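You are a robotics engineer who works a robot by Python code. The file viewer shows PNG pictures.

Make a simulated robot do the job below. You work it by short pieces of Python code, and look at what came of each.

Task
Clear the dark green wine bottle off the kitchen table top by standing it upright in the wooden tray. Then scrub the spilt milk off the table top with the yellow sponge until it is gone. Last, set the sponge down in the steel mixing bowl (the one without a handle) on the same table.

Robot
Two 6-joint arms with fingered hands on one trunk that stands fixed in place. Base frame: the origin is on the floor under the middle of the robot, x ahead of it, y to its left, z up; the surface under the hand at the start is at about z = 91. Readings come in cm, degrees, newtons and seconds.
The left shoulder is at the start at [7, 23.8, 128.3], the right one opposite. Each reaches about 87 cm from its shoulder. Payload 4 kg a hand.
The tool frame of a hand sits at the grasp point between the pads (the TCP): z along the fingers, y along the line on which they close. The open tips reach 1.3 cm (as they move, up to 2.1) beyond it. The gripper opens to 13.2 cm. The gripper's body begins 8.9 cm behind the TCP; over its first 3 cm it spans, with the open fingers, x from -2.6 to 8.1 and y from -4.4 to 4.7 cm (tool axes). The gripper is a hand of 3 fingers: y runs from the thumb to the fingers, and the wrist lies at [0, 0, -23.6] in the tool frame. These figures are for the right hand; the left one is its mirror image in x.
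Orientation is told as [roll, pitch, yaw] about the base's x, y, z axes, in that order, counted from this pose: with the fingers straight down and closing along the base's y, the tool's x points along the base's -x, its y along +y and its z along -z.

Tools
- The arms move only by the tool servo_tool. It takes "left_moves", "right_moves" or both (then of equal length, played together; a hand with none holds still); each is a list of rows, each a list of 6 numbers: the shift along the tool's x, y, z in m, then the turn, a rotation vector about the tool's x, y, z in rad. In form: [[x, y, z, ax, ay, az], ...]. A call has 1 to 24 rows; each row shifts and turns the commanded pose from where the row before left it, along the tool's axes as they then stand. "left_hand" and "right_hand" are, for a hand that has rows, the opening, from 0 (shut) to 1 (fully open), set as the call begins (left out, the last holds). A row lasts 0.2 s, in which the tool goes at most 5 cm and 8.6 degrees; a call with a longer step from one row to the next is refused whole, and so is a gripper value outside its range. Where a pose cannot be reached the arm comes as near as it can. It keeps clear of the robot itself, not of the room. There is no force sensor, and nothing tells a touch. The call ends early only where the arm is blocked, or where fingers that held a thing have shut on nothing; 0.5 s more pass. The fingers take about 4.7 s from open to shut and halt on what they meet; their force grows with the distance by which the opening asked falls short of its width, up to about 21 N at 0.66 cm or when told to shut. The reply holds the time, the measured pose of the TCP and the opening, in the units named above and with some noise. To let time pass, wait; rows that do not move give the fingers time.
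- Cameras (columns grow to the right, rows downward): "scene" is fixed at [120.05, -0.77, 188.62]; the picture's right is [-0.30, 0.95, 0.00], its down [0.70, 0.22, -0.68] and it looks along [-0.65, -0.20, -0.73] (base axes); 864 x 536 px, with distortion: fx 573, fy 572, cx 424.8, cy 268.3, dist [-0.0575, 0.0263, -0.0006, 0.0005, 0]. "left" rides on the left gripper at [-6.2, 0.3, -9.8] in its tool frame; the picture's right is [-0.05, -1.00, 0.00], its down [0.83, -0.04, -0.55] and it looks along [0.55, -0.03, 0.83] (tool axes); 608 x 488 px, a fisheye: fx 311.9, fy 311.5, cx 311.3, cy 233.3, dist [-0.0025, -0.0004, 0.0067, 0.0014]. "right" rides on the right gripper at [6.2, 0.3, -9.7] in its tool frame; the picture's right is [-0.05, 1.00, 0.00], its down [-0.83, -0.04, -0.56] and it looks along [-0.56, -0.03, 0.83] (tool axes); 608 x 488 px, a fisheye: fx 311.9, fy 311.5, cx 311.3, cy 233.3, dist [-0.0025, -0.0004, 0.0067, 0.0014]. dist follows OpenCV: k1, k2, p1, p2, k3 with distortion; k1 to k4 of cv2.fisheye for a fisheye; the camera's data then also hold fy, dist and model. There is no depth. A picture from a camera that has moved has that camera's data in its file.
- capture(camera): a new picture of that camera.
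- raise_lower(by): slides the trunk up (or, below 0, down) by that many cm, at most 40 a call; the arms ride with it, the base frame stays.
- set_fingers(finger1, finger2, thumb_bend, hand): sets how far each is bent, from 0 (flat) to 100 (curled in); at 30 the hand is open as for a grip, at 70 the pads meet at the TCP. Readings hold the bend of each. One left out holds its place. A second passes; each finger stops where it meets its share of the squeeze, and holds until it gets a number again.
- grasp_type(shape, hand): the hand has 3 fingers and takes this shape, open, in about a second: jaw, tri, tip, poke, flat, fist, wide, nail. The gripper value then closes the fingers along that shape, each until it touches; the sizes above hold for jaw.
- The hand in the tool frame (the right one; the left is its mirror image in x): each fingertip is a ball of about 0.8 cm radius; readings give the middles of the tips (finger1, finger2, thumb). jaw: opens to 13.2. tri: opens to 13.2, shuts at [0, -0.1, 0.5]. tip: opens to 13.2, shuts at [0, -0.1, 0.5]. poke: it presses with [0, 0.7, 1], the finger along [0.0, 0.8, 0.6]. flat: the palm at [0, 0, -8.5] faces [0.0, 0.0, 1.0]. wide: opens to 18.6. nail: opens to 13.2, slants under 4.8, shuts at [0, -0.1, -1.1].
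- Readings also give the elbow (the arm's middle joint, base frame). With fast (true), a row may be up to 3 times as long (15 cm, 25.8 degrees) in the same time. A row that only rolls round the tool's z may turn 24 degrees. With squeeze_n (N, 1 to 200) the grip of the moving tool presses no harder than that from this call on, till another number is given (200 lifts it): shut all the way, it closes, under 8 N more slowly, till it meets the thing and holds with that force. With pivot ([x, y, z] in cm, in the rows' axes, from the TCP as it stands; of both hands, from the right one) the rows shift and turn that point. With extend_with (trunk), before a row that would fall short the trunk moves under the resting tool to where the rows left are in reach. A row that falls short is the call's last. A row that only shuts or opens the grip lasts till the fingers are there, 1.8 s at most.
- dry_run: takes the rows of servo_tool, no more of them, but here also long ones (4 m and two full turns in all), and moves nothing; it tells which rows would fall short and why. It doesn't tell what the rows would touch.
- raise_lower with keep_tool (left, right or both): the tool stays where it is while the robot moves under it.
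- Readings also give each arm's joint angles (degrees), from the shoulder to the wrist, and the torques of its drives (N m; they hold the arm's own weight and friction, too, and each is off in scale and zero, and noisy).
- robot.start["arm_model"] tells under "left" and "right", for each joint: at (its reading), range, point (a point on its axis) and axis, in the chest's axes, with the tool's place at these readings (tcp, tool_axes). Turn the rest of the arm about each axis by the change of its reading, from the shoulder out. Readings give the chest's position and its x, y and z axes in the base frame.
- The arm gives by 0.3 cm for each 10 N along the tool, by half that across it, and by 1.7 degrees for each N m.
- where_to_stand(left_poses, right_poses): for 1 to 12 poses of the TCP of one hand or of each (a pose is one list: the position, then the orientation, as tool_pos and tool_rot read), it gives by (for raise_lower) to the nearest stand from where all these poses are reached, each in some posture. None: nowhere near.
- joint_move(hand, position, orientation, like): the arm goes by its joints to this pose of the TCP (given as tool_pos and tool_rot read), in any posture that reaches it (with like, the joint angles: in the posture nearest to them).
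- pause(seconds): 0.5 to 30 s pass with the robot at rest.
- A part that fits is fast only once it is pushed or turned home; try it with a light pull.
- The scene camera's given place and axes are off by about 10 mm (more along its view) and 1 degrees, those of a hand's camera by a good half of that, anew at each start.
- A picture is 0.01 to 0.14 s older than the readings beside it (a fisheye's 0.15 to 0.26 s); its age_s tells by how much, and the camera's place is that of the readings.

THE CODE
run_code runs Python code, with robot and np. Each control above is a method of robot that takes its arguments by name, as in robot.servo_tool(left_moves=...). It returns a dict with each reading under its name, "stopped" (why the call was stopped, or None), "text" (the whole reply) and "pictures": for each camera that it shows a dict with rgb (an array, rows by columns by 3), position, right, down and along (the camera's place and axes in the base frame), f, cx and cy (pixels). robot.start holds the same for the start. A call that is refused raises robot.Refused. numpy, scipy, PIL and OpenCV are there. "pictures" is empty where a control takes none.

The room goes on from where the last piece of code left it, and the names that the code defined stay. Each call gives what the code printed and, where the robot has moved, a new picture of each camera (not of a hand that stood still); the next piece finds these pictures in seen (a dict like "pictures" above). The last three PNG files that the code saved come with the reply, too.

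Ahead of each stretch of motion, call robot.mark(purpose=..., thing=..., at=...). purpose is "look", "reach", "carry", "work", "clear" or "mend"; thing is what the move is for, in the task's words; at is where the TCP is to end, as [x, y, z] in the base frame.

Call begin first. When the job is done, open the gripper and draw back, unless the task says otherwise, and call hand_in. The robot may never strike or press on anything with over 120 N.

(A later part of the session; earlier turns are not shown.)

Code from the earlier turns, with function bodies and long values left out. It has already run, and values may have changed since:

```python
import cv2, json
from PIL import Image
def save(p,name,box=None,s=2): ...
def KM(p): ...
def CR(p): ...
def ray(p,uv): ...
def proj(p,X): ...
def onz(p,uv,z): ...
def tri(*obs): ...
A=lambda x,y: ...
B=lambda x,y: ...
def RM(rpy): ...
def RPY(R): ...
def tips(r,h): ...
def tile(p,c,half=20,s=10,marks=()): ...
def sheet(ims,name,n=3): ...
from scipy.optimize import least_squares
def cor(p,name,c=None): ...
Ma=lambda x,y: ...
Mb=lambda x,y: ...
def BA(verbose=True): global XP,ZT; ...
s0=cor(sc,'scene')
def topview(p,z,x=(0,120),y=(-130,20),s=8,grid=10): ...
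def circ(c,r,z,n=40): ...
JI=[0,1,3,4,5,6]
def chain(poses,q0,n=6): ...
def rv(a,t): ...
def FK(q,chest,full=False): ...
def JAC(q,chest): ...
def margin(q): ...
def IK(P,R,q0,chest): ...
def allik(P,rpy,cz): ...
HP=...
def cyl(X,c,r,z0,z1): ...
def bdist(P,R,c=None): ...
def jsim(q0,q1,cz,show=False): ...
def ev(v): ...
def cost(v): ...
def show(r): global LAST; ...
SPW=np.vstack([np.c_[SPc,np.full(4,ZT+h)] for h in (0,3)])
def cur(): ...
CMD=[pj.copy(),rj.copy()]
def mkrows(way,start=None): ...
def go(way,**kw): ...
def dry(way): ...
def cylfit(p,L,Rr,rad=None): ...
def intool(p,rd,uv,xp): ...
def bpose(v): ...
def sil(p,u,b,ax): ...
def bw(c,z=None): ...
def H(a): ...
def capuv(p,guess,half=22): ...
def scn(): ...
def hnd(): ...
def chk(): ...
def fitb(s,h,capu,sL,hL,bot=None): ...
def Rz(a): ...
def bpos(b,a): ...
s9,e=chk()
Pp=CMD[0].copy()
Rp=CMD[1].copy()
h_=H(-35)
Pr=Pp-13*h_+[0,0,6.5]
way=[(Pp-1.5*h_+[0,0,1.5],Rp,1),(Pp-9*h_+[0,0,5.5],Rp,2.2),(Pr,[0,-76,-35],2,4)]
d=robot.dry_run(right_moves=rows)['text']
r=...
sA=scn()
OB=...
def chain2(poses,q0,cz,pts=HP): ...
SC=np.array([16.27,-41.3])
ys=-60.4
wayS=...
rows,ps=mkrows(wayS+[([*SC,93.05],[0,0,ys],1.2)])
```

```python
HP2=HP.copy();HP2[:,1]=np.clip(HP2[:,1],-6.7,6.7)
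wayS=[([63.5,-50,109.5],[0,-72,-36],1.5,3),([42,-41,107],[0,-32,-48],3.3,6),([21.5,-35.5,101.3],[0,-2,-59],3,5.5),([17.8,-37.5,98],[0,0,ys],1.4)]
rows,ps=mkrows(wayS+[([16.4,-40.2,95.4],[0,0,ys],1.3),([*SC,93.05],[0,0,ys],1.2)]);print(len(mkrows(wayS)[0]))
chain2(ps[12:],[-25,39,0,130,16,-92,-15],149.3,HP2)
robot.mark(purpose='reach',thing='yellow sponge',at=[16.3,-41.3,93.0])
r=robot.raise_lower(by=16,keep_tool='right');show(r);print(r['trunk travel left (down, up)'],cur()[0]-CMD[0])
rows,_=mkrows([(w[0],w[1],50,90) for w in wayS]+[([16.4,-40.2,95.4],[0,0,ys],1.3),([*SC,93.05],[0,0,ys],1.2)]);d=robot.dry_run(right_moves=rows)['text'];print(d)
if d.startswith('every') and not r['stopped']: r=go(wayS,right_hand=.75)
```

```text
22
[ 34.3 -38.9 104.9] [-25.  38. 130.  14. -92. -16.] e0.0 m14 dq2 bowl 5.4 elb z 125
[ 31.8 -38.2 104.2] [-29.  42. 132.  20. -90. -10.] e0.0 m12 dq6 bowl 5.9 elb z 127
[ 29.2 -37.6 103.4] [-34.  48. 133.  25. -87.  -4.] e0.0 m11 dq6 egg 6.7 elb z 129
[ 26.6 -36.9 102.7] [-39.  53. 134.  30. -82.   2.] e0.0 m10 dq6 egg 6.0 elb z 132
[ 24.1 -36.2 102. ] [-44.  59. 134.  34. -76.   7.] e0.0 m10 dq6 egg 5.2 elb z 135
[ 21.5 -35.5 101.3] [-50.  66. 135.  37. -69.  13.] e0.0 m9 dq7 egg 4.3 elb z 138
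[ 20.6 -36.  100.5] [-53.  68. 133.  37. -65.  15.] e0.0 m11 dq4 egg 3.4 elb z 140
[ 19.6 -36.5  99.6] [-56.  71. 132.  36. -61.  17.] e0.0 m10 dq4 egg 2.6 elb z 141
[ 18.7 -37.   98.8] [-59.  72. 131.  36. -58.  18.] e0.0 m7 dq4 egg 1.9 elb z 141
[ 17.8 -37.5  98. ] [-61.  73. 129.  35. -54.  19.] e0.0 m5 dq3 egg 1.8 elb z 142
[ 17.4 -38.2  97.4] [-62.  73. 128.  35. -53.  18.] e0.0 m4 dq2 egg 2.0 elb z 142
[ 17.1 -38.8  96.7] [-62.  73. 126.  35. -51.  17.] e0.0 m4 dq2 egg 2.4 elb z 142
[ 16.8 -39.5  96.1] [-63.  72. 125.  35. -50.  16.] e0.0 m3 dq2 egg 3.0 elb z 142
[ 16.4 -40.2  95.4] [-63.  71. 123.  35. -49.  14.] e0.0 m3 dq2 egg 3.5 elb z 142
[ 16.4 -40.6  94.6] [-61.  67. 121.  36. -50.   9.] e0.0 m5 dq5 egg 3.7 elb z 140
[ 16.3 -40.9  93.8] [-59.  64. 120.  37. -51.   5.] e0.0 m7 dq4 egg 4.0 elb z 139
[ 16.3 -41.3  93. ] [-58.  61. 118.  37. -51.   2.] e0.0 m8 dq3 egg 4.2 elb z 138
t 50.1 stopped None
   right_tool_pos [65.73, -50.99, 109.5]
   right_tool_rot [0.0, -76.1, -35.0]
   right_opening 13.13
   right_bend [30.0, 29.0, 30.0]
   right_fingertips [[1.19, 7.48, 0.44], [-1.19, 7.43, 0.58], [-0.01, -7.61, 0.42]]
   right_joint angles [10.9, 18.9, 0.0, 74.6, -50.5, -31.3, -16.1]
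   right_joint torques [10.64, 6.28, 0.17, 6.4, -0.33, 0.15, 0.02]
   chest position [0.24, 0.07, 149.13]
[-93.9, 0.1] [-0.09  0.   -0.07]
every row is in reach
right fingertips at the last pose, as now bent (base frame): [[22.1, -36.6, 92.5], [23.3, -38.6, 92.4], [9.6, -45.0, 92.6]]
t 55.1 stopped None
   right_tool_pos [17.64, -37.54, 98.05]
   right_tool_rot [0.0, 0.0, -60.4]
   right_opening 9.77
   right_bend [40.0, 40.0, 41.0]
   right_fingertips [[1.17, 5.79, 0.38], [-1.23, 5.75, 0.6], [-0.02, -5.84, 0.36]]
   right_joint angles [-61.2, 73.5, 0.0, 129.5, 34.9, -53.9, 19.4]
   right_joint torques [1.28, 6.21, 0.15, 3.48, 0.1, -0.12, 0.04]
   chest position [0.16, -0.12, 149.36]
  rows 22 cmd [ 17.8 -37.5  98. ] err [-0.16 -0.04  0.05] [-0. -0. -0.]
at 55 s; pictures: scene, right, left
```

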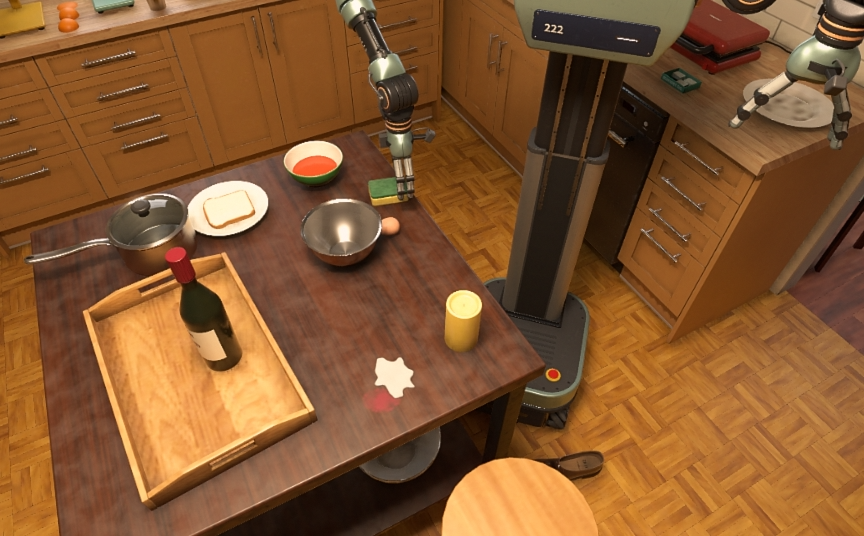

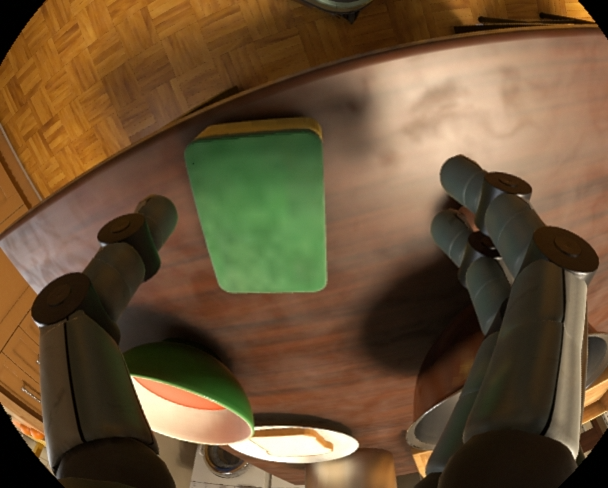

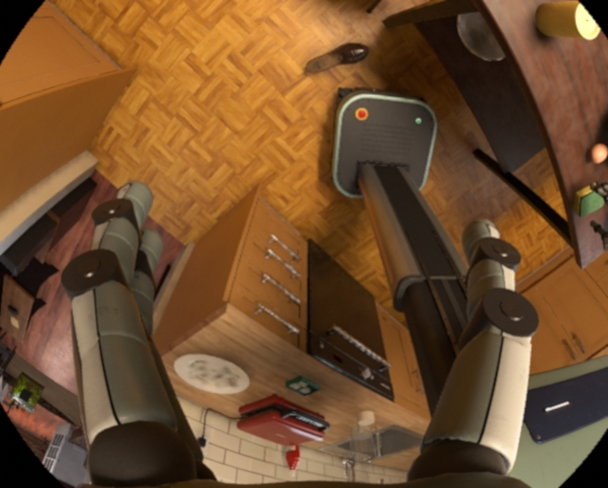

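```python
P10=dict(seen);R10=LAST;s10=cor(P10['scene'],'scene');r10=cor(P10['right'],'right');l10=cor(P10['left'],'left')
sheet([tile(s0,(335,225),80,5),tile(sA,(335,225),80,5),tile(s10,(335,225),80,5),tile(scn(),(335,225),80,5)],'a.png',2)
df=np.abs(s10['rgb'].astype(int)-s0['rgb'].astype(int)).max(2);Image.fromarray(np.clip(df*3,0,255).astype(np.uint8)).resize((1728,1072)).save('b.png')
def rimfit(p,us,z=99.0,rad=None):
    X=np.array([onz(p,u,z)[:2] for u in us]);s=least_squares(lambda v:np.linalg.norm(X-v[:2],axis=1)-v[2],[40,-48,9]);return s.x,s.fun
print(onz(s0,A(920,370),99),onz(s10,(342,227),99))
```

```text
[ 39.39 -52.3   99.  ] [ 38.27 -44.14  99.  ]
at 55 s; pictures: a.png, b.png
```

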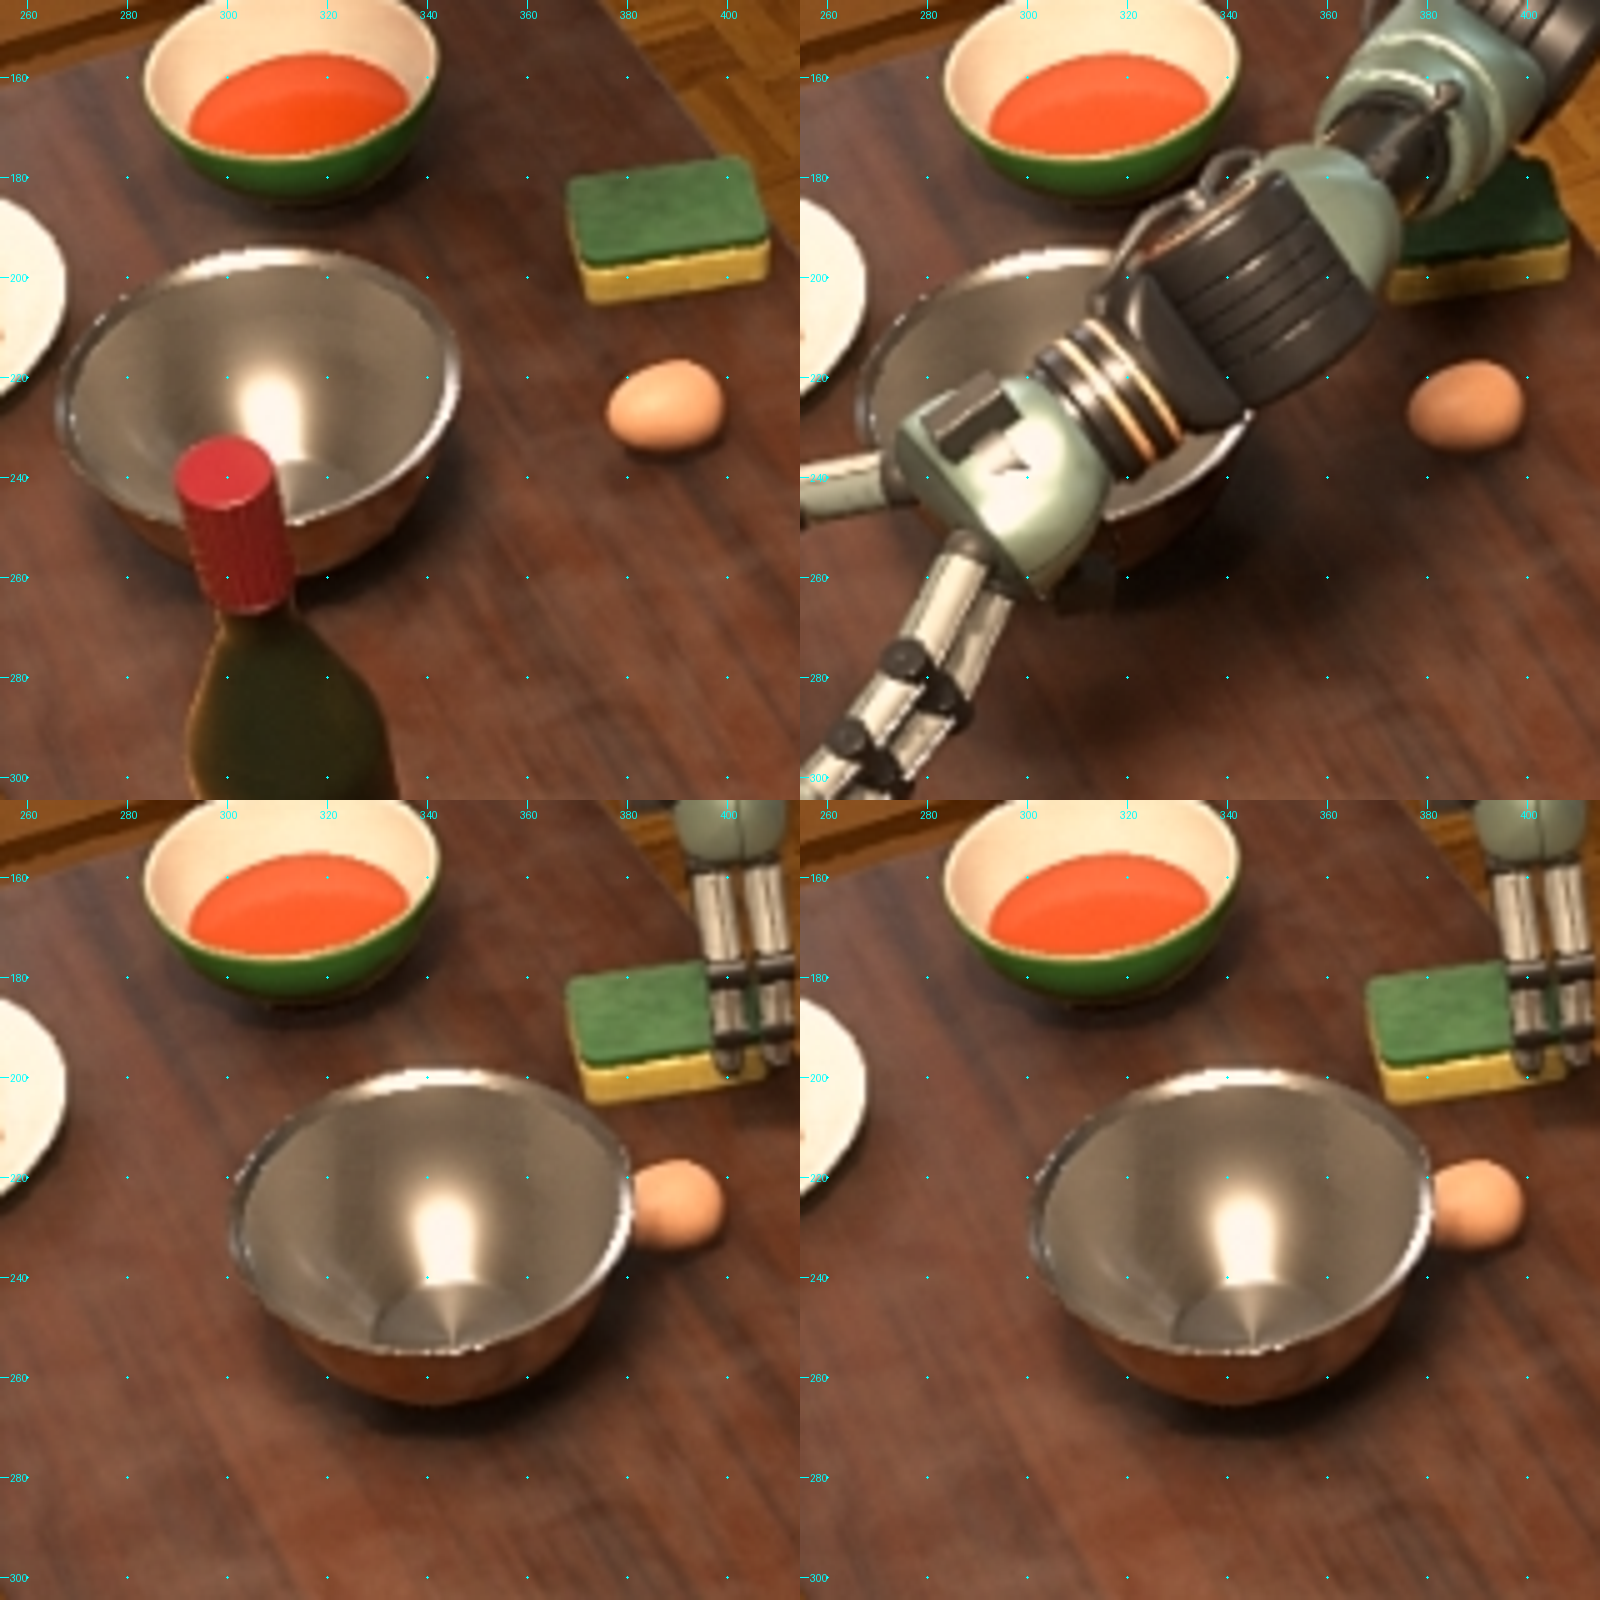

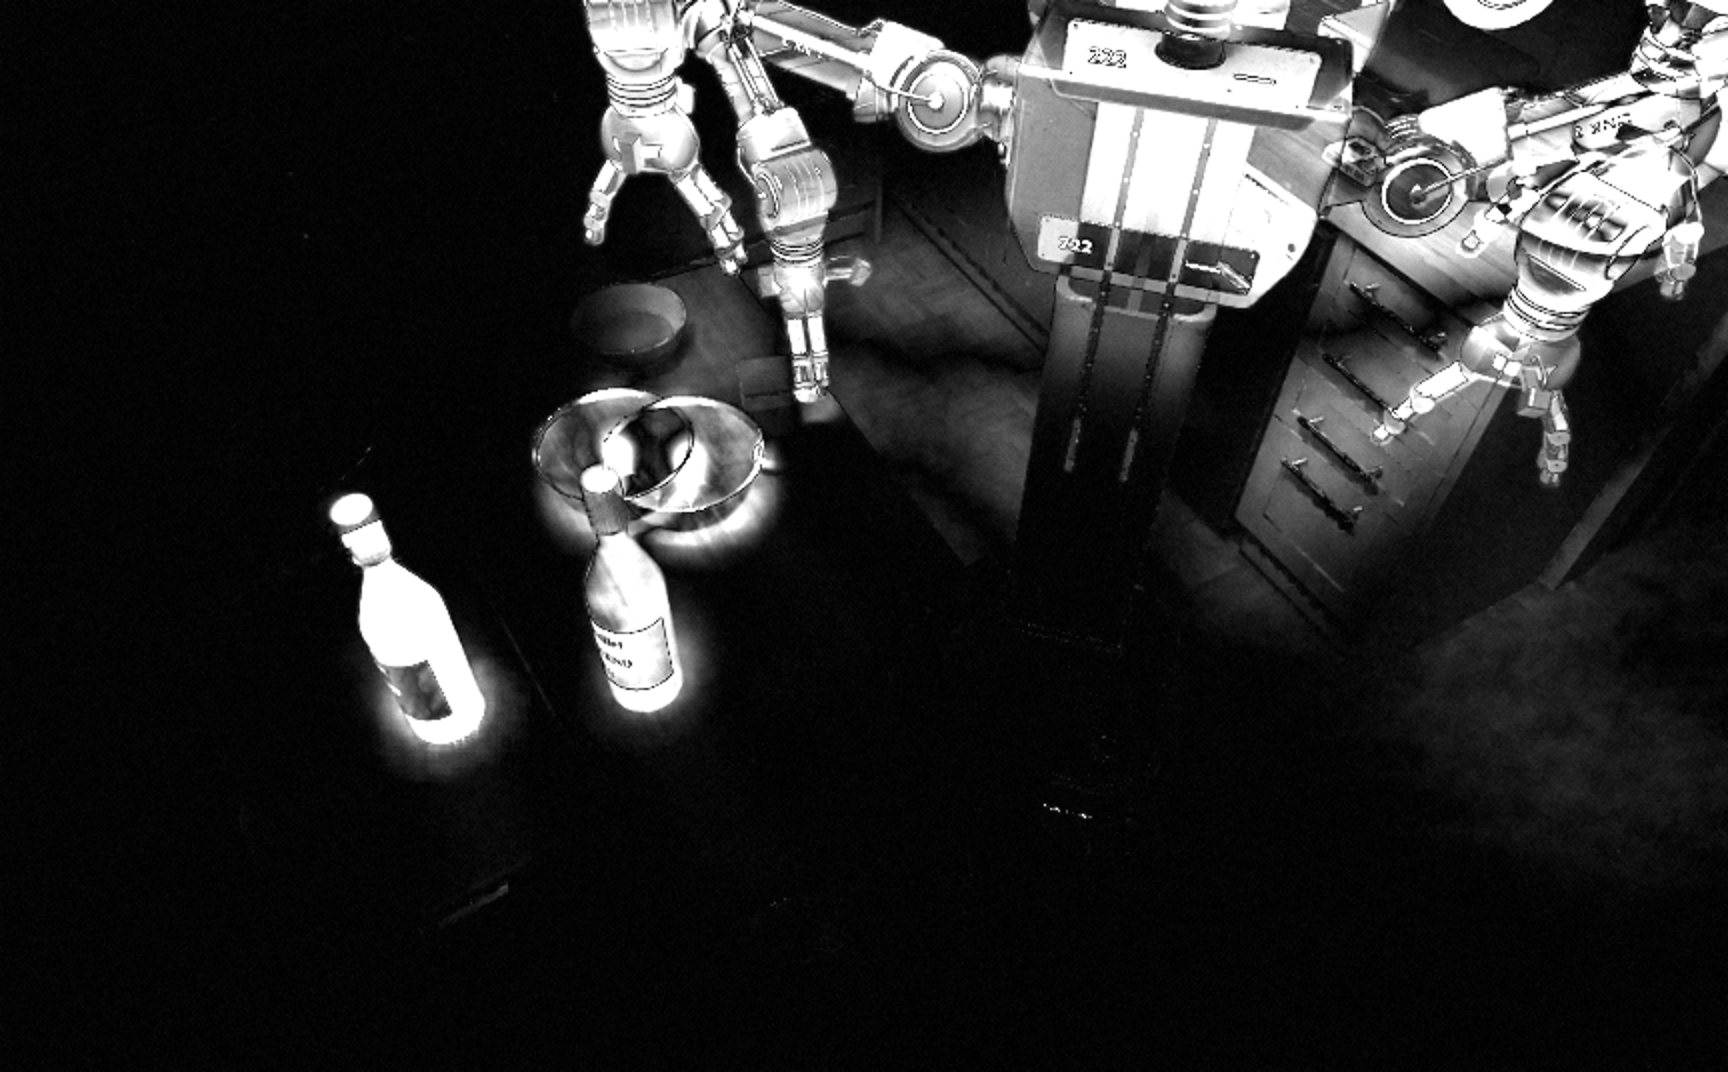

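View /workdir/runs/start0/a.png

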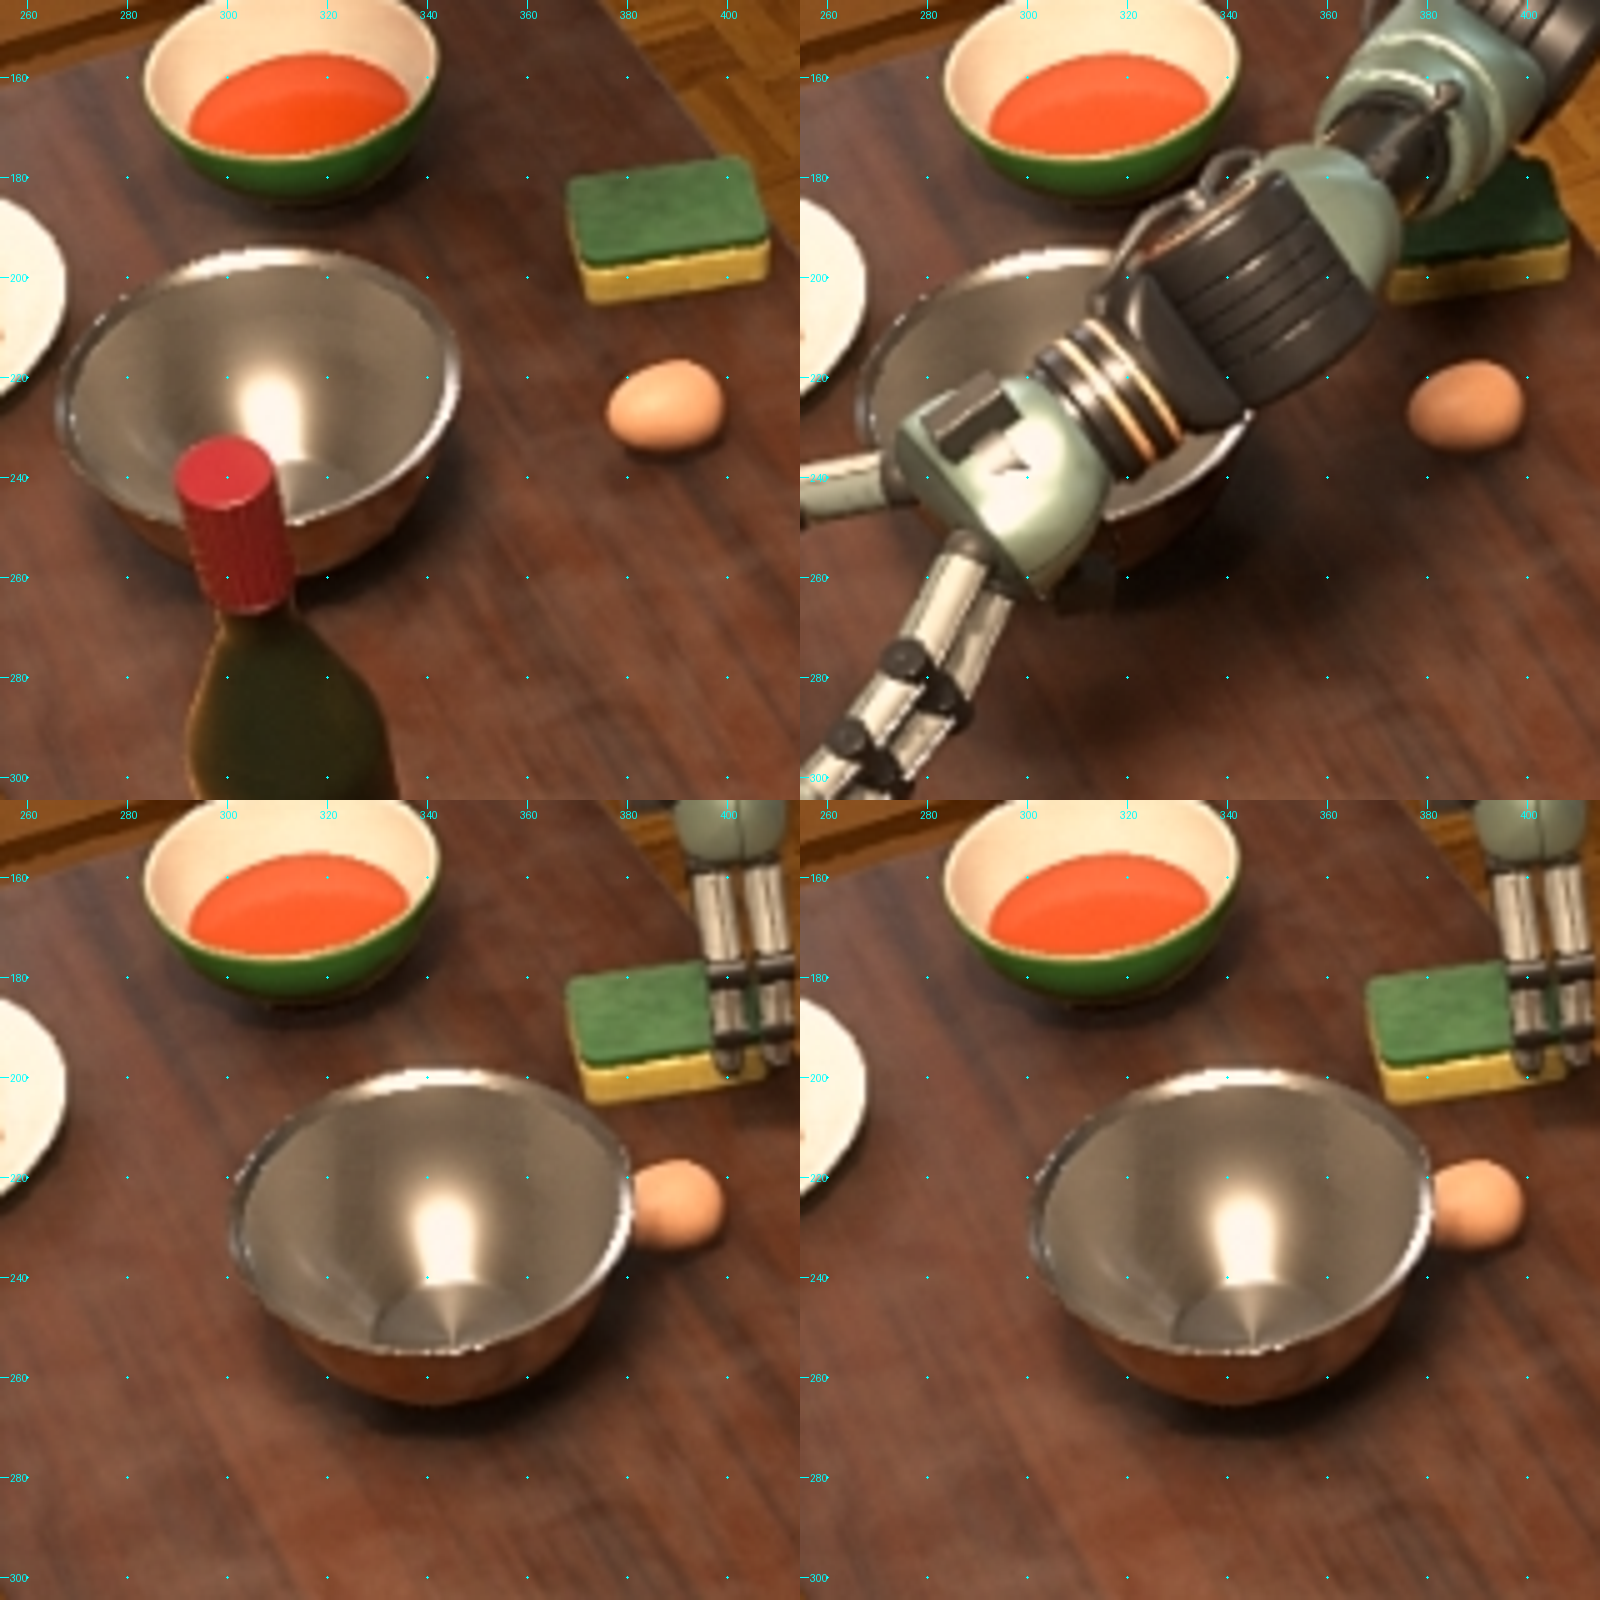

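```python
OB['bowl']=((38.3,-44.0),9.5,99.3)
r10=hnd()
im=r10['rgb'].astype(int);m=((im[...,1]>im[...,0]+8)&(im[...,1]>im[...,2]+10)).astype(np.uint8)
n,l,st,ce=cv2.connectedComponentsWithStats(m);mm=(l==l[210,260]).astype(np.uint8)
cn=cv2.findContours(mm,cv2.RETR_EXTERNAL,cv2.CHAIN_APPROX_NONE)[0][0][:,0]
for z in (93.5,93.9,94.3):
    X=np.array([onz(r10,u,z)[:2] for u in cn],np.float32);print(z,cv2.minAreaRect(X),np.mean([onz(s0,u,z)[:2] for u in [(370.3,197),(408.6,191),(404.2,175),(367.2,180)]],0))
tile(r10,(290,220),170,3,proj(r10,SPW)).save('c.png')
```

```text
93.5 ((17.037353515625, -41.43501281738281), (6.711000442504883, 9.822548866271973), 29.34488868713379) [ 15.85 -41.46]
93.9 ((16.996557235717773, -41.17306900024414), (6.515522003173828, 9.536441802978516), 29.34488868713379) [ 16.3  -41.29]
94.3 ((16.955764770507812, -40.911128997802734), (6.3200483322143555, 9.250334739685059), 29.344905853271484) [ 16.74 -41.12]
at 55 s; pictures: c.png
```

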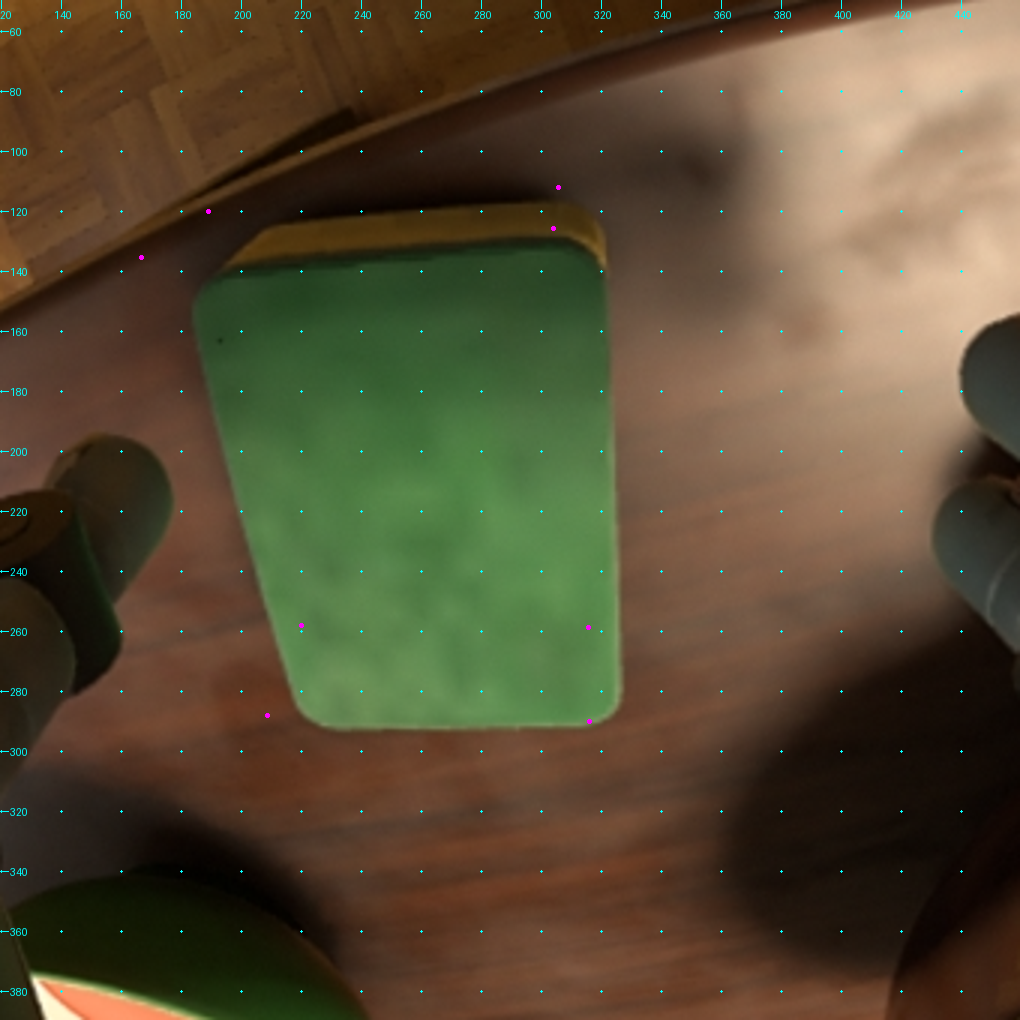

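```python
SC=np.array([17.03,-41.08]);ys=-60.6
robot.mark(purpose='reach',thing='yellow sponge',at=[17.0,-41.1,93.1])
r=go([([17.15,-40.2,95.5],[0,0,ys],1.3),([*SC,93.1],[0,0,ys],.9)])
r11=hnd();R11=LAST
def spfit(p,zs,seed):
    im=p['rgb'].astype(int);m=((im[...,1]>im[...,0]+10)&(im[...,1]>im[...,2]+12)).astype(np.uint8);m=cv2.morphologyEx(m,cv2.MORPH_OPEN,np.ones((15,15),np.uint8))
    n,l,st,ce=cv2.connectedComponentsWithStats(m);mm=(l==l[seed[1],seed[0]]).astype(np.uint8)
    cn=cv2.findContours(mm,cv2.RETR_EXTERNAL,cv2.CHAIN_APPROX_NONE)[0][0][:,0];o=[]
    for z in zs:
        X=np.array([onz(p,u,z)[:2] for u in cn],np.float32);rr=cv2.minAreaRect(X);print(z,np.r_[rr[0],rr[1],rr[2]]);o.append(rr)
    return o
o=spfit(r11,(93.9,94.1,94.3),(305,200))
if np.linalg.norm(np.array(o[1][0])-cur()[0][:2])<.6: show(robot.servo_tool(right_moves=[[0]*6],right_hand=0))
```

```text
t 56.7 stopped None
   right_tool_pos [16.97, -40.89, 93.29]
   right_tool_rot [0.1, 0.1, -60.4]
   right_opening 9.77
   right_bend [40.0, 40.0, 41.0]
   right_fingertips [[1.17, 5.79, 0.38], [-1.23, 5.75, 0.6], [-0.02, -5.84, 0.36]]
   right_joint angles [-55.5, 59.5, 0.0, 117.6, 37.5, -53.2, 0.3]
   right_joint torques [-0.51, 6.83, 0.13, 3.37, -0.07, -0.13, 0.1]
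   chest position [-0.04, -0.0, 149.25]
  rows 6 cmd [ 17.03 -41.08  93.1 ] err [-0.06  0.19  0.19] [ 0.14 -0.04  0.2 ]
93.9 [ 17.   -41.31   6.53   9.6   29.36]
94.1 [ 16.95 -41.19   6.38   9.37  29.36]
94.3 [ 16.9  -41.07   6.23   9.15  29.36]
t 63.0 stopped None
   right_tool_pos [16.9, -41.04, 92.99]
   right_tool_rot [0.0, 0.0, -60.4]
   right_opening 2.12
   right_bend [74.0, 74.0, 52.0]
   right_fingertips [[1.18, -0.23, 0.38], [-1.15, -0.25, 0.37], [0.01, -3.82, 0.28]]
   right_joint angles [-55.2, 58.9, 0.0, 117.5, 37.3, -53.6, -0.3]
   right_joint torques [-0.16, 7.36, 0.08, 3.53, 0.13, -0.05, 0.12]
   chest position [-0.03, -0.0, 149.25]
at 63 s; pictures: scene, right
```

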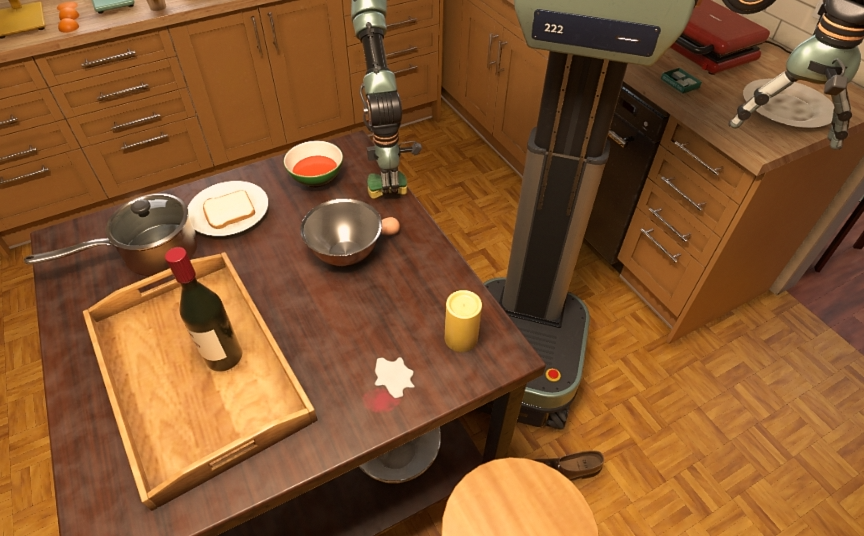

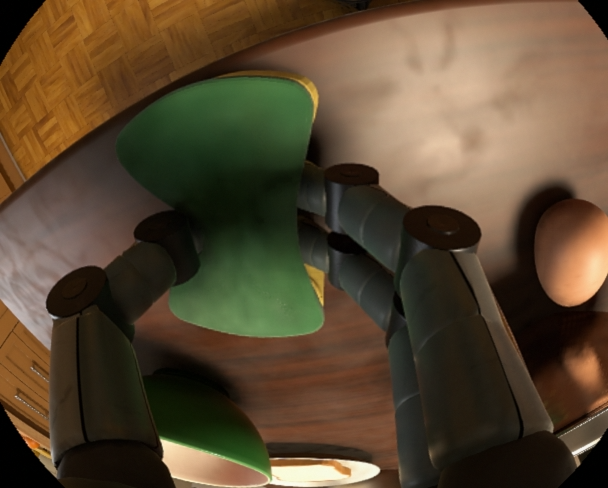

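```python
r12=hnd();s12=scn();R12=LAST;p,R=cur()
print(np.array([R.T@(onz(r12,u,94.1)-p) for u in [(118,150),(210,80),(312,95),(300,190),(180,207),(198,265),(168,305),(245,337),(322,325),(303,255)]]))
sheet([tile(s12,(389,180),35,12),topview(r12,94.1,(5,30),(-54,-28),32,5)],'c.png')
# milk outline
def milk(p,z=None):
    uv=proj(p,circ((66.3,-23),10,ZT,60));roi=np.zeros(p['rgb'].shape[:2],np.uint8);cv2.fillPoly(roi,[uv.round().astype(np.int32)],1)
    m=(p['rgb'].min(2)>160)&(roi>0);v,u=np.nonzero(m);return np.array([onz(p,(a,b),ZT)[:2] for a,b in zip(u,v)])
M=milk(s12);print(len(M),M.min(0),M.max(0),M.mean(0))
SPT=np.array([[x,y,2.2] for x in(-4.9,0,4.9) for y in(-5.3,-2,1)]);HP3=np.vstack([SPT,[[x,y,z] for x in(-2.3,2.3) for y,z in[(-6.8,-5),(4.8,-4.3),(-5.6,-1.8),(3,-1.3)]],HP[-3:]])
wayM=[([17.6,-39.5,95.5],[0,0,ys],1.4),([20,-34,99.5],[0,-3,-58],2.4),([30,-27.5,101],[0,-12,-45],3.2),([50,-28,100],[0,-17,-18],3.5),([62,-27,99],[0,-12,-3],3),([64,-26.7,98.5],[0,-10,0],1.2)]
rows,ps=mkrows(wayM);print(len(rows));chain2(ps,LAST['right_joint angles'],149.3,HP3)
for cz in (129.3,131.3):
    print(cz);chain2([ps[-1]]+[(np.array(P,float),RM([0,0,0])) for P in [(66.4,-26.5,95),(66.4,-26.5,92.8),(66.4,-15.5,92.8),(68,-15.5,92.8),(68,-26.5,92.8),(64.8,-26.5,92.8),(64.8,-17.5,92.8)]],[35,3,0,60,0,-80,-90],cz,HP3)
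```

```text
[[ 3.31 -5.44 -1.11]
 [ 4.86 -1.99 -1.11]
 [ 4.19  0.65 -1.11]
 [ 1.44  0.16 -1.11]
 [ 1.11 -3.73 -1.11]
 [-1.28 -3.73 -1.11]
 [-3.45 -5.81 -1.11]
 [-5.43 -2.77 -1.11]
 [-4.63  0.61 -1.11]
 [-0.95  0.09 -1.11]]
1018 [ 62.12 -27.17] [ 70.8  -18.46] [ 66.4  -22.87]
24
[ 17.2 -40.6  93.9] [-56.  61. 120.  37. -54.   3.] e0.0 m10 dq3 egg 5.5 elb z 138
[ 17.4 -40.   94.7] [-57.  63. 121.  37. -54.   6.] e0.0 m9 dq3 egg 5.5 elb z 139
[ 17.6 -39.5  95.5] [-58.  65. 123.  37. -54.   9.] e0.0 m8 dq3 egg 5.7 elb z 140
[ 18.2 -38.1  96.5] [-56.  63. 126.  35. -59.   8.] e0.0 m10 dq5 egg 5.3 elb z 138
[ 18.8 -36.8  97.5] [-54.  59. 129.  33. -64.   7.] e0.0 m12 dq5 egg 5.1 elb z 137
[ 19.4 -35.4  98.5] [-51.  54. 132.  30. -70.   5.] e0.0 m12 dq6 egg 4.2 elb z 135
[ 20.  -34.   99.5] [-49.  49. 134.  28. -77.   1.] e0.0 m10 dq6 egg 3.6 elb z 133
[ 22.5 -32.4  99.9] [-42.  34. 134.  20. -86. -12.] e0.0 m10 dq14 egg 2.4 elb z 127
[ 25.  -30.8 100.2] [-36.  22. 134.  11. -93. -24.] e0.0 m10 dq13 egg 2.9 elb z 123
[ 27.5 -29.1 100.6] [-31.  11. 133.   1. -96. -36.] e0.0 m11 dq12 egg 3.5 elb z 121
[ 30.  -27.5 101. ] [-27.   1. 131.  -8. -96. -46.] e0.0 m13 dq10 bowl 2.9 elb z 119
[ 33.3 -27.6 100.8] [-22.   1. 127.  -7. -96. -50.] e0.0 m17 dq5 bowl 0.7 elb z 118
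[ 36.7 -27.7 100.7] [-16.   2. 123.  -6. -95. -54.] e0.0 m20 dq5 bowl 0.4 elb z 118
[ 40.  -27.8 100.5] [-11.   3. 118.  -5. -94. -59.] e0.0 m21 dq5 bowl 0.3 elb z 117
[ 43.3 -27.8 100.3] [ -6.   3. 113.  -4. -93. -63.] e0.0 m22 dq5 bowl 2.1 elb z 117
[ 46.7 -27.9 100.2] [ -1.   4. 107.  -2. -91. -67.] e0.0 m24 dq6 bowl 3.5 elb z 117
[ 50. -28. 100.] [  4.   4. 101.  -1. -89. -72.] e0.0 m26 dq6 bowl 4.2 elb z 117
[ 52.4 -27.8  99.8] [  8.   4.  95.  -0. -88. -75.] e0.0 m27 dq6 bowl 5.5 elb z 118
[ 54.8 -27.6  99.6] [ 13.   4.  89.   1. -87. -78.] e0.0 m27 dq6 candle 6.3 elb z 119
[ 57.2 -27.4  99.4] [ 18.   4.  82.   1. -86. -82.] e0.0 m27 dq7 candle 6.2 elb z 120
[ 59.6 -27.2  99.2] [ 23.   4.  74.   2. -85. -85.] e0.0 m27 dq8 candle 6.6 elb z 121
[ 62. -27.  99.] [ 29.   3.  65.   3. -82. -88.] e0.0 m26 dq9 candle 7.4 elb z 123
[ 63.  -26.8  98.8] [ 32.   3.  59.   3. -81. -90.] e0.0 m26 dq5 candle 7.9 elb z 124
[ 64.  -26.7  98.5] [ 36.   3.  53.   3. -79. -92.] e0.0 m26 dq6 candle 8.4 elb z 125
129.3
[ 64.  -26.7  98.5] [  44.    4.   77.    4. -111.  -91.] e0.0 m4 dq31 candle 8.4 elb z 108
[ 66.4 -26.5  95. ] [  55.    3.   50.    2. -105.  -92.] e0.0 m10 dq28 candle 9.0 elb z 113
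[ 66.4 -26.5  92.8] [  54.    3.   47.    2. -102.  -92.] e0.0 m13 dq3 candle 8.9 elb z 113
[ 66.4 -15.5  92.8] [  56.   -8.   44.   -5. -100.  -84.] e0.0 m15 dq11 candle 1.1 elb z 114
[ 68.  -15.5  92.8] [ 62.  -8.  32.  -4. -95. -83.] e0.0 m15 dq12 candle 2.7 elb z 117
[ 68.  -26.5  92.8] [ 60.   3.  37.   1. -97. -92.] e0.0 m18 dq11 candle 9.5 elb z 116
[ 64.8 -26.5  92.8] [  50.    3.   55.    2. -105.  -92.] e0.0 m10 dq18 candle 8.4 elb z 111
[ 64.8 -17.5  92.8] [  51.   -7.   54.   -4. -105.  -86.] e0.0 m10 dq10 candle 0.4 elb z 111
131.3
[ 64.  -26.7  98.5] [  42.    4.   76.    3. -108.  -91.] e0.0 m7 dq28 candle 8.4 elb z 109
[ 66.4 -26.5  95. ] [  54.    3.   47.    2. -102.  -92.] e0.0 m13 dq29 candle 9.0 elb z 115
[ 66.4 -26.5  92.8] [ 54.   3.  45.   2. -98. -92.] e0.0 m17 dq4 candle 8.9 elb z 115
[ 66.4 -15.5  92.8] [ 55.  -8.  41.  -5. -97. -84.] e0.0 m15 dq11 candle 1.1 elb z 116
[ 68.  -15.5  92.8] [ 62.  -8.  28.  -4. -91. -83.] e0.0 m15 dq13 candle 2.7 elb z 119
[ 68.  -26.5  92.8] [ 60.   3.  33.   1. -93. -92.] e0.0 m22 dq10 candle 9.5 elb z 118
[ 64.8 -26.5  92.8] [  49.    3.   53.    2. -102.  -92.] e0.0 m13 dq20 candle 8.4 elb z 113
[ 64.8 -17.5  92.8] [  50.   -7.   52.   -4. -102.  -86.] e0.0 m13 dq10 candle 0.4 elb z 113
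at 63 s; pictures: c.png
```

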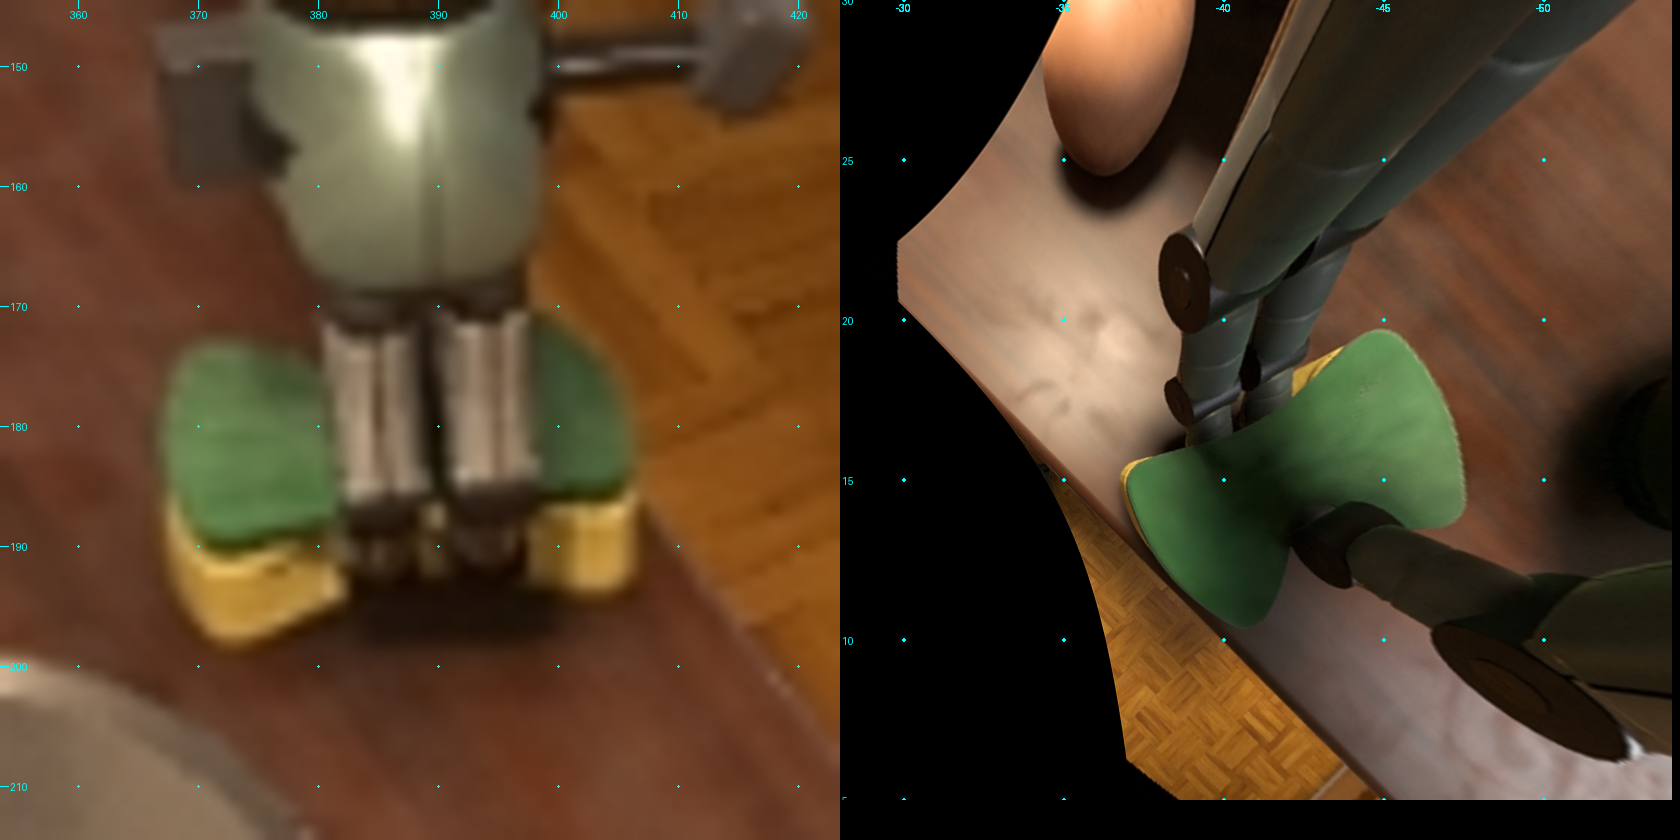

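```python
MC=np.array([66.45,-22.85]);yw=-10;Rw=RM([0,0,yw]);spT=np.array([-.25,-2.3,0])
def wp(s,l,z): # s along stroke, l across (+ = away from robot)
    return np.r_[MC,z]+s*Rw[:,1]-l*Rw[:,0]-Rw@spT
wayM=[([17.6,-39.5,95.5],[0,0,ys],1.5),([20,-34,100.3],[0,-4,-58],2.6),([30,-26.5,103.5],[0,-14,-45],3.3),([48,-26.5,102.5],[0,-18,-24],3.1),(wp(-5,-2.5,98.5),[0,-12,-12],2.8),(wp(-5,-.5,97.3),[0,-10,yw],1.2)]
rows,ps=mkrows(wayM);print(len(rows));chain2(ps,LAST['right_joint angles'],149.3,HP3)
chain2([ps[-1]]+[(wp(*a,92.8),Rw) for a in [(-5,0),(5,0),(5,1),(-5,1),(-5,-1),(3,-1)]],[35,3,0,60,0,-80,-90],129.3,HP3)
d=robot.dry_run(right_moves=rows)['text'];print(d)
cl=min(cyl(P+HP3@R.T,o[0],o[1],90,o[2]) for P,R in ps for o in OB.values());print(cl)
if d.startswith('every') and cl>2.8:
    robot.mark(purpose='carry',thing='yellow sponge',at=wp(-5,0,93).round(1).tolist())
    r=go(wayM)
    if not r['stopped']: r=robot.raise_lower(by=-20,keep_tool='right');show(r)
```

```text
23
[ 17.3 -40.3  94.3] [-57.  62. 121.  37. -54.   4.] e0.0 m9 dq5 egg 5.5 elb z 138
[ 17.6 -39.5  95.5] [-58.  65. 123.  37. -54.   9.] e0.0 m8 dq4 egg 5.7 elb z 140
[ 18.4 -37.7  97.1] [-56.  63. 128.  34. -60.   9.] e0.0 m10 dq6 egg 5.3 elb z 138
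[ 19.2 -35.8  98.7] [-53.  58. 132.  30. -68.   8.] e0.0 m12 dq8 egg 4.6 elb z 136
[ 20.  -34.  100.3] [-50.  50. 136.  27. -77.   4.] e0.0 m8 dq9 egg 4.1 elb z 134
[ 22.5 -32.1 101.1] [-42.  34. 137.  18. -88. -11.] e0.0 m7 dq16 egg 3.7 elb z 127
[ 25.  -30.2 101.9] [-36.  19. 137.   8. -95. -25.] e0.0 m7 dq15 bowl 4.5 elb z 123
[ 27.5 -28.4 102.7] [-31.   6. 137.  -4. -98. -39.] e0.0 m7 dq14 bowl 4.7 elb z 120
[ 30.  -26.5 103.5] [-27.  -7. 136. -15. -97. -52.] e0.0 m8 dq13 bowl 4.8 elb z 120
[ 33.  -26.5 103.3] [-22.  -6. 132. -14. -98. -54.] e0.0 m12 dq5 bowl 3.5 elb z 118
[ 36.  -26.5 103.2] [-17.  -4. 128. -13. -98. -57.] e0.0 m16 dq5 bowl 3.1 elb z 118
[ 39.  -26.5 103. ] [-13.  -3. 123. -12. -97. -59.] e0.0 m18 dq5 bowl 3.0 elb z 117
[ 42.  -26.5 102.8] [ -8.  -2. 119. -11. -96. -62.] e0.0 m19 dq5 bowl 3.5 elb z 117
[ 45.  -26.5 102.7] [ -4.  -1. 114.  -9. -95. -65.] e0.0 m20 dq5 bowl 4.1 elb z 117
[ 48.  -26.5 102.5] [  1.  -1. 109.  -8. -93. -68.] e0.0 m22 dq5 bowl 5.3 elb z 117
[ 50.5 -26.3 101.8] [  6.  -0. 102.  -7. -92. -69.] e0.0 m23 dq6 bowl 6.2 elb z 118
[ 53.1 -26.  101.2] [ 10.  -0.  95.  -6. -91. -71.] e0.0 m23 dq7 candle 5.1 elb z 118
[ 55.6 -25.8 100.5] [ 15.  -0.  88.  -5. -89. -73.] e0.0 m23 dq8 candle 4.4 elb z 119
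[ 58.2 -25.5  99.8] [ 20.   0.  80.  -4. -87. -74.] e0.0 m23 dq8 candle 4.5 elb z 120
[ 60.7 -25.3  99.2] [ 26.   0.  70.  -3. -84. -76.] e0.0 m23 dq9 candle 5.4 elb z 122
[ 63.3 -25.   98.5] [ 32.   0.  59.  -2. -80. -78.] e0.0 m23 dq11 candle 5.5 elb z 124
[ 64.3 -25.2  97.9] [ 36.   1.  52.  -2. -78. -79.] e0.0 m24 dq7 candle 5.7 elb z 125
[ 65.2 -25.4  97.3] [ 40.   1.  44.  -1. -75. -80.] e0.0 m24 dq8 candle 6.0 elb z 127
[ 65.2 -25.4  97.3] [  45.    1.   73.   -1. -108.  -81.] e0.0 m7 dq28 candle 6.0 elb z 109
[ 65.7 -25.5  92.8] [  52.    2.   51.    1. -103.  -81.] e0.0 m12 dq22 candle 6.6 elb z 112
[ 67.5 -15.6  92.8] [ 59.  -8.  37.  -4. -97. -74.] e0.0 m15 dq14 candle 2.7 elb z 116
[ 68.5 -15.8  92.8] [ 64.  -8.  28.  -3. -93. -73.] e0.0 m15 dq9 candle 3.7 elb z 118
[ 66.7 -25.6  92.8] [  55.    2.   46.    1. -101.  -81.] e0.0 m14 dq17 candle 7.2 elb z 113
[ 64.8 -25.3  92.8] [  50.    2.   56.    1. -106.  -81.] e0.0 m9 dq10 candle 6.1 elb z 111
[ 66.1 -17.4  92.8] [  54.   -7.   47.   -4. -102.  -75.] e0.0 m13 dq9 candle 1.5 elb z 113
every row is in reach
right fingertips at the last pose, as now bent (base frame): [[64.1, -25.4, 96.6], [66.4, -25.8, 97.0], [64.6, -29.1, 96.9]]
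3.0358022992242875
t 68.7 stopped None
   right_tool_pos [65.29, -25.33, 97.19]
   right_tool_rot [-0.2, -10.2, -9.9]
   right_opening 2.0
   right_bend [74.0, 74.0, 52.0]
   right_fingertips [[1.18, -0.23, 0.38], [-1.15, -0.25, 0.37], [-0.01, -3.67, 0.42]]
   right_joint angles [39.6, 0.9, 0.0, 45.1, -1.2, -74.6, -80.4]
   right_joint torques [16.07, 1.55, 0.15, 6.18, -0.01, 0.04, 0.04]
   chest position [0.35, 0.13, 149.38]
  rows 23 cmd [ 65.24 -25.38  97.3 ] err [ 0.05  0.05 -0.11] [-0.23 -0.16  0.06]
t 72.4 stopped None
   right_tool_pos [65.15, -25.37, 97.37]
   right_tool_rot [-0.2, -10.3, -9.9]
   right_opening 2.0
   right_bend [74.0, 74.0, 52.0]
   right_fingertips [[1.18, -0.23, 0.38], [-1.15, -0.25, 0.37], [-0.01, -3.67, 0.42]]
   right_joint angles [44.4, 1.1, 0.0, 73.5, -1.0, -107.8, -81.2]
   right_joint torques [16.82, 0.88, 0.16, 5.37, -0.04, 0.17, 0.07]
   chest position [0.32, 0.2, 129.39]
at 72 s; pictures: scene, right, left
```

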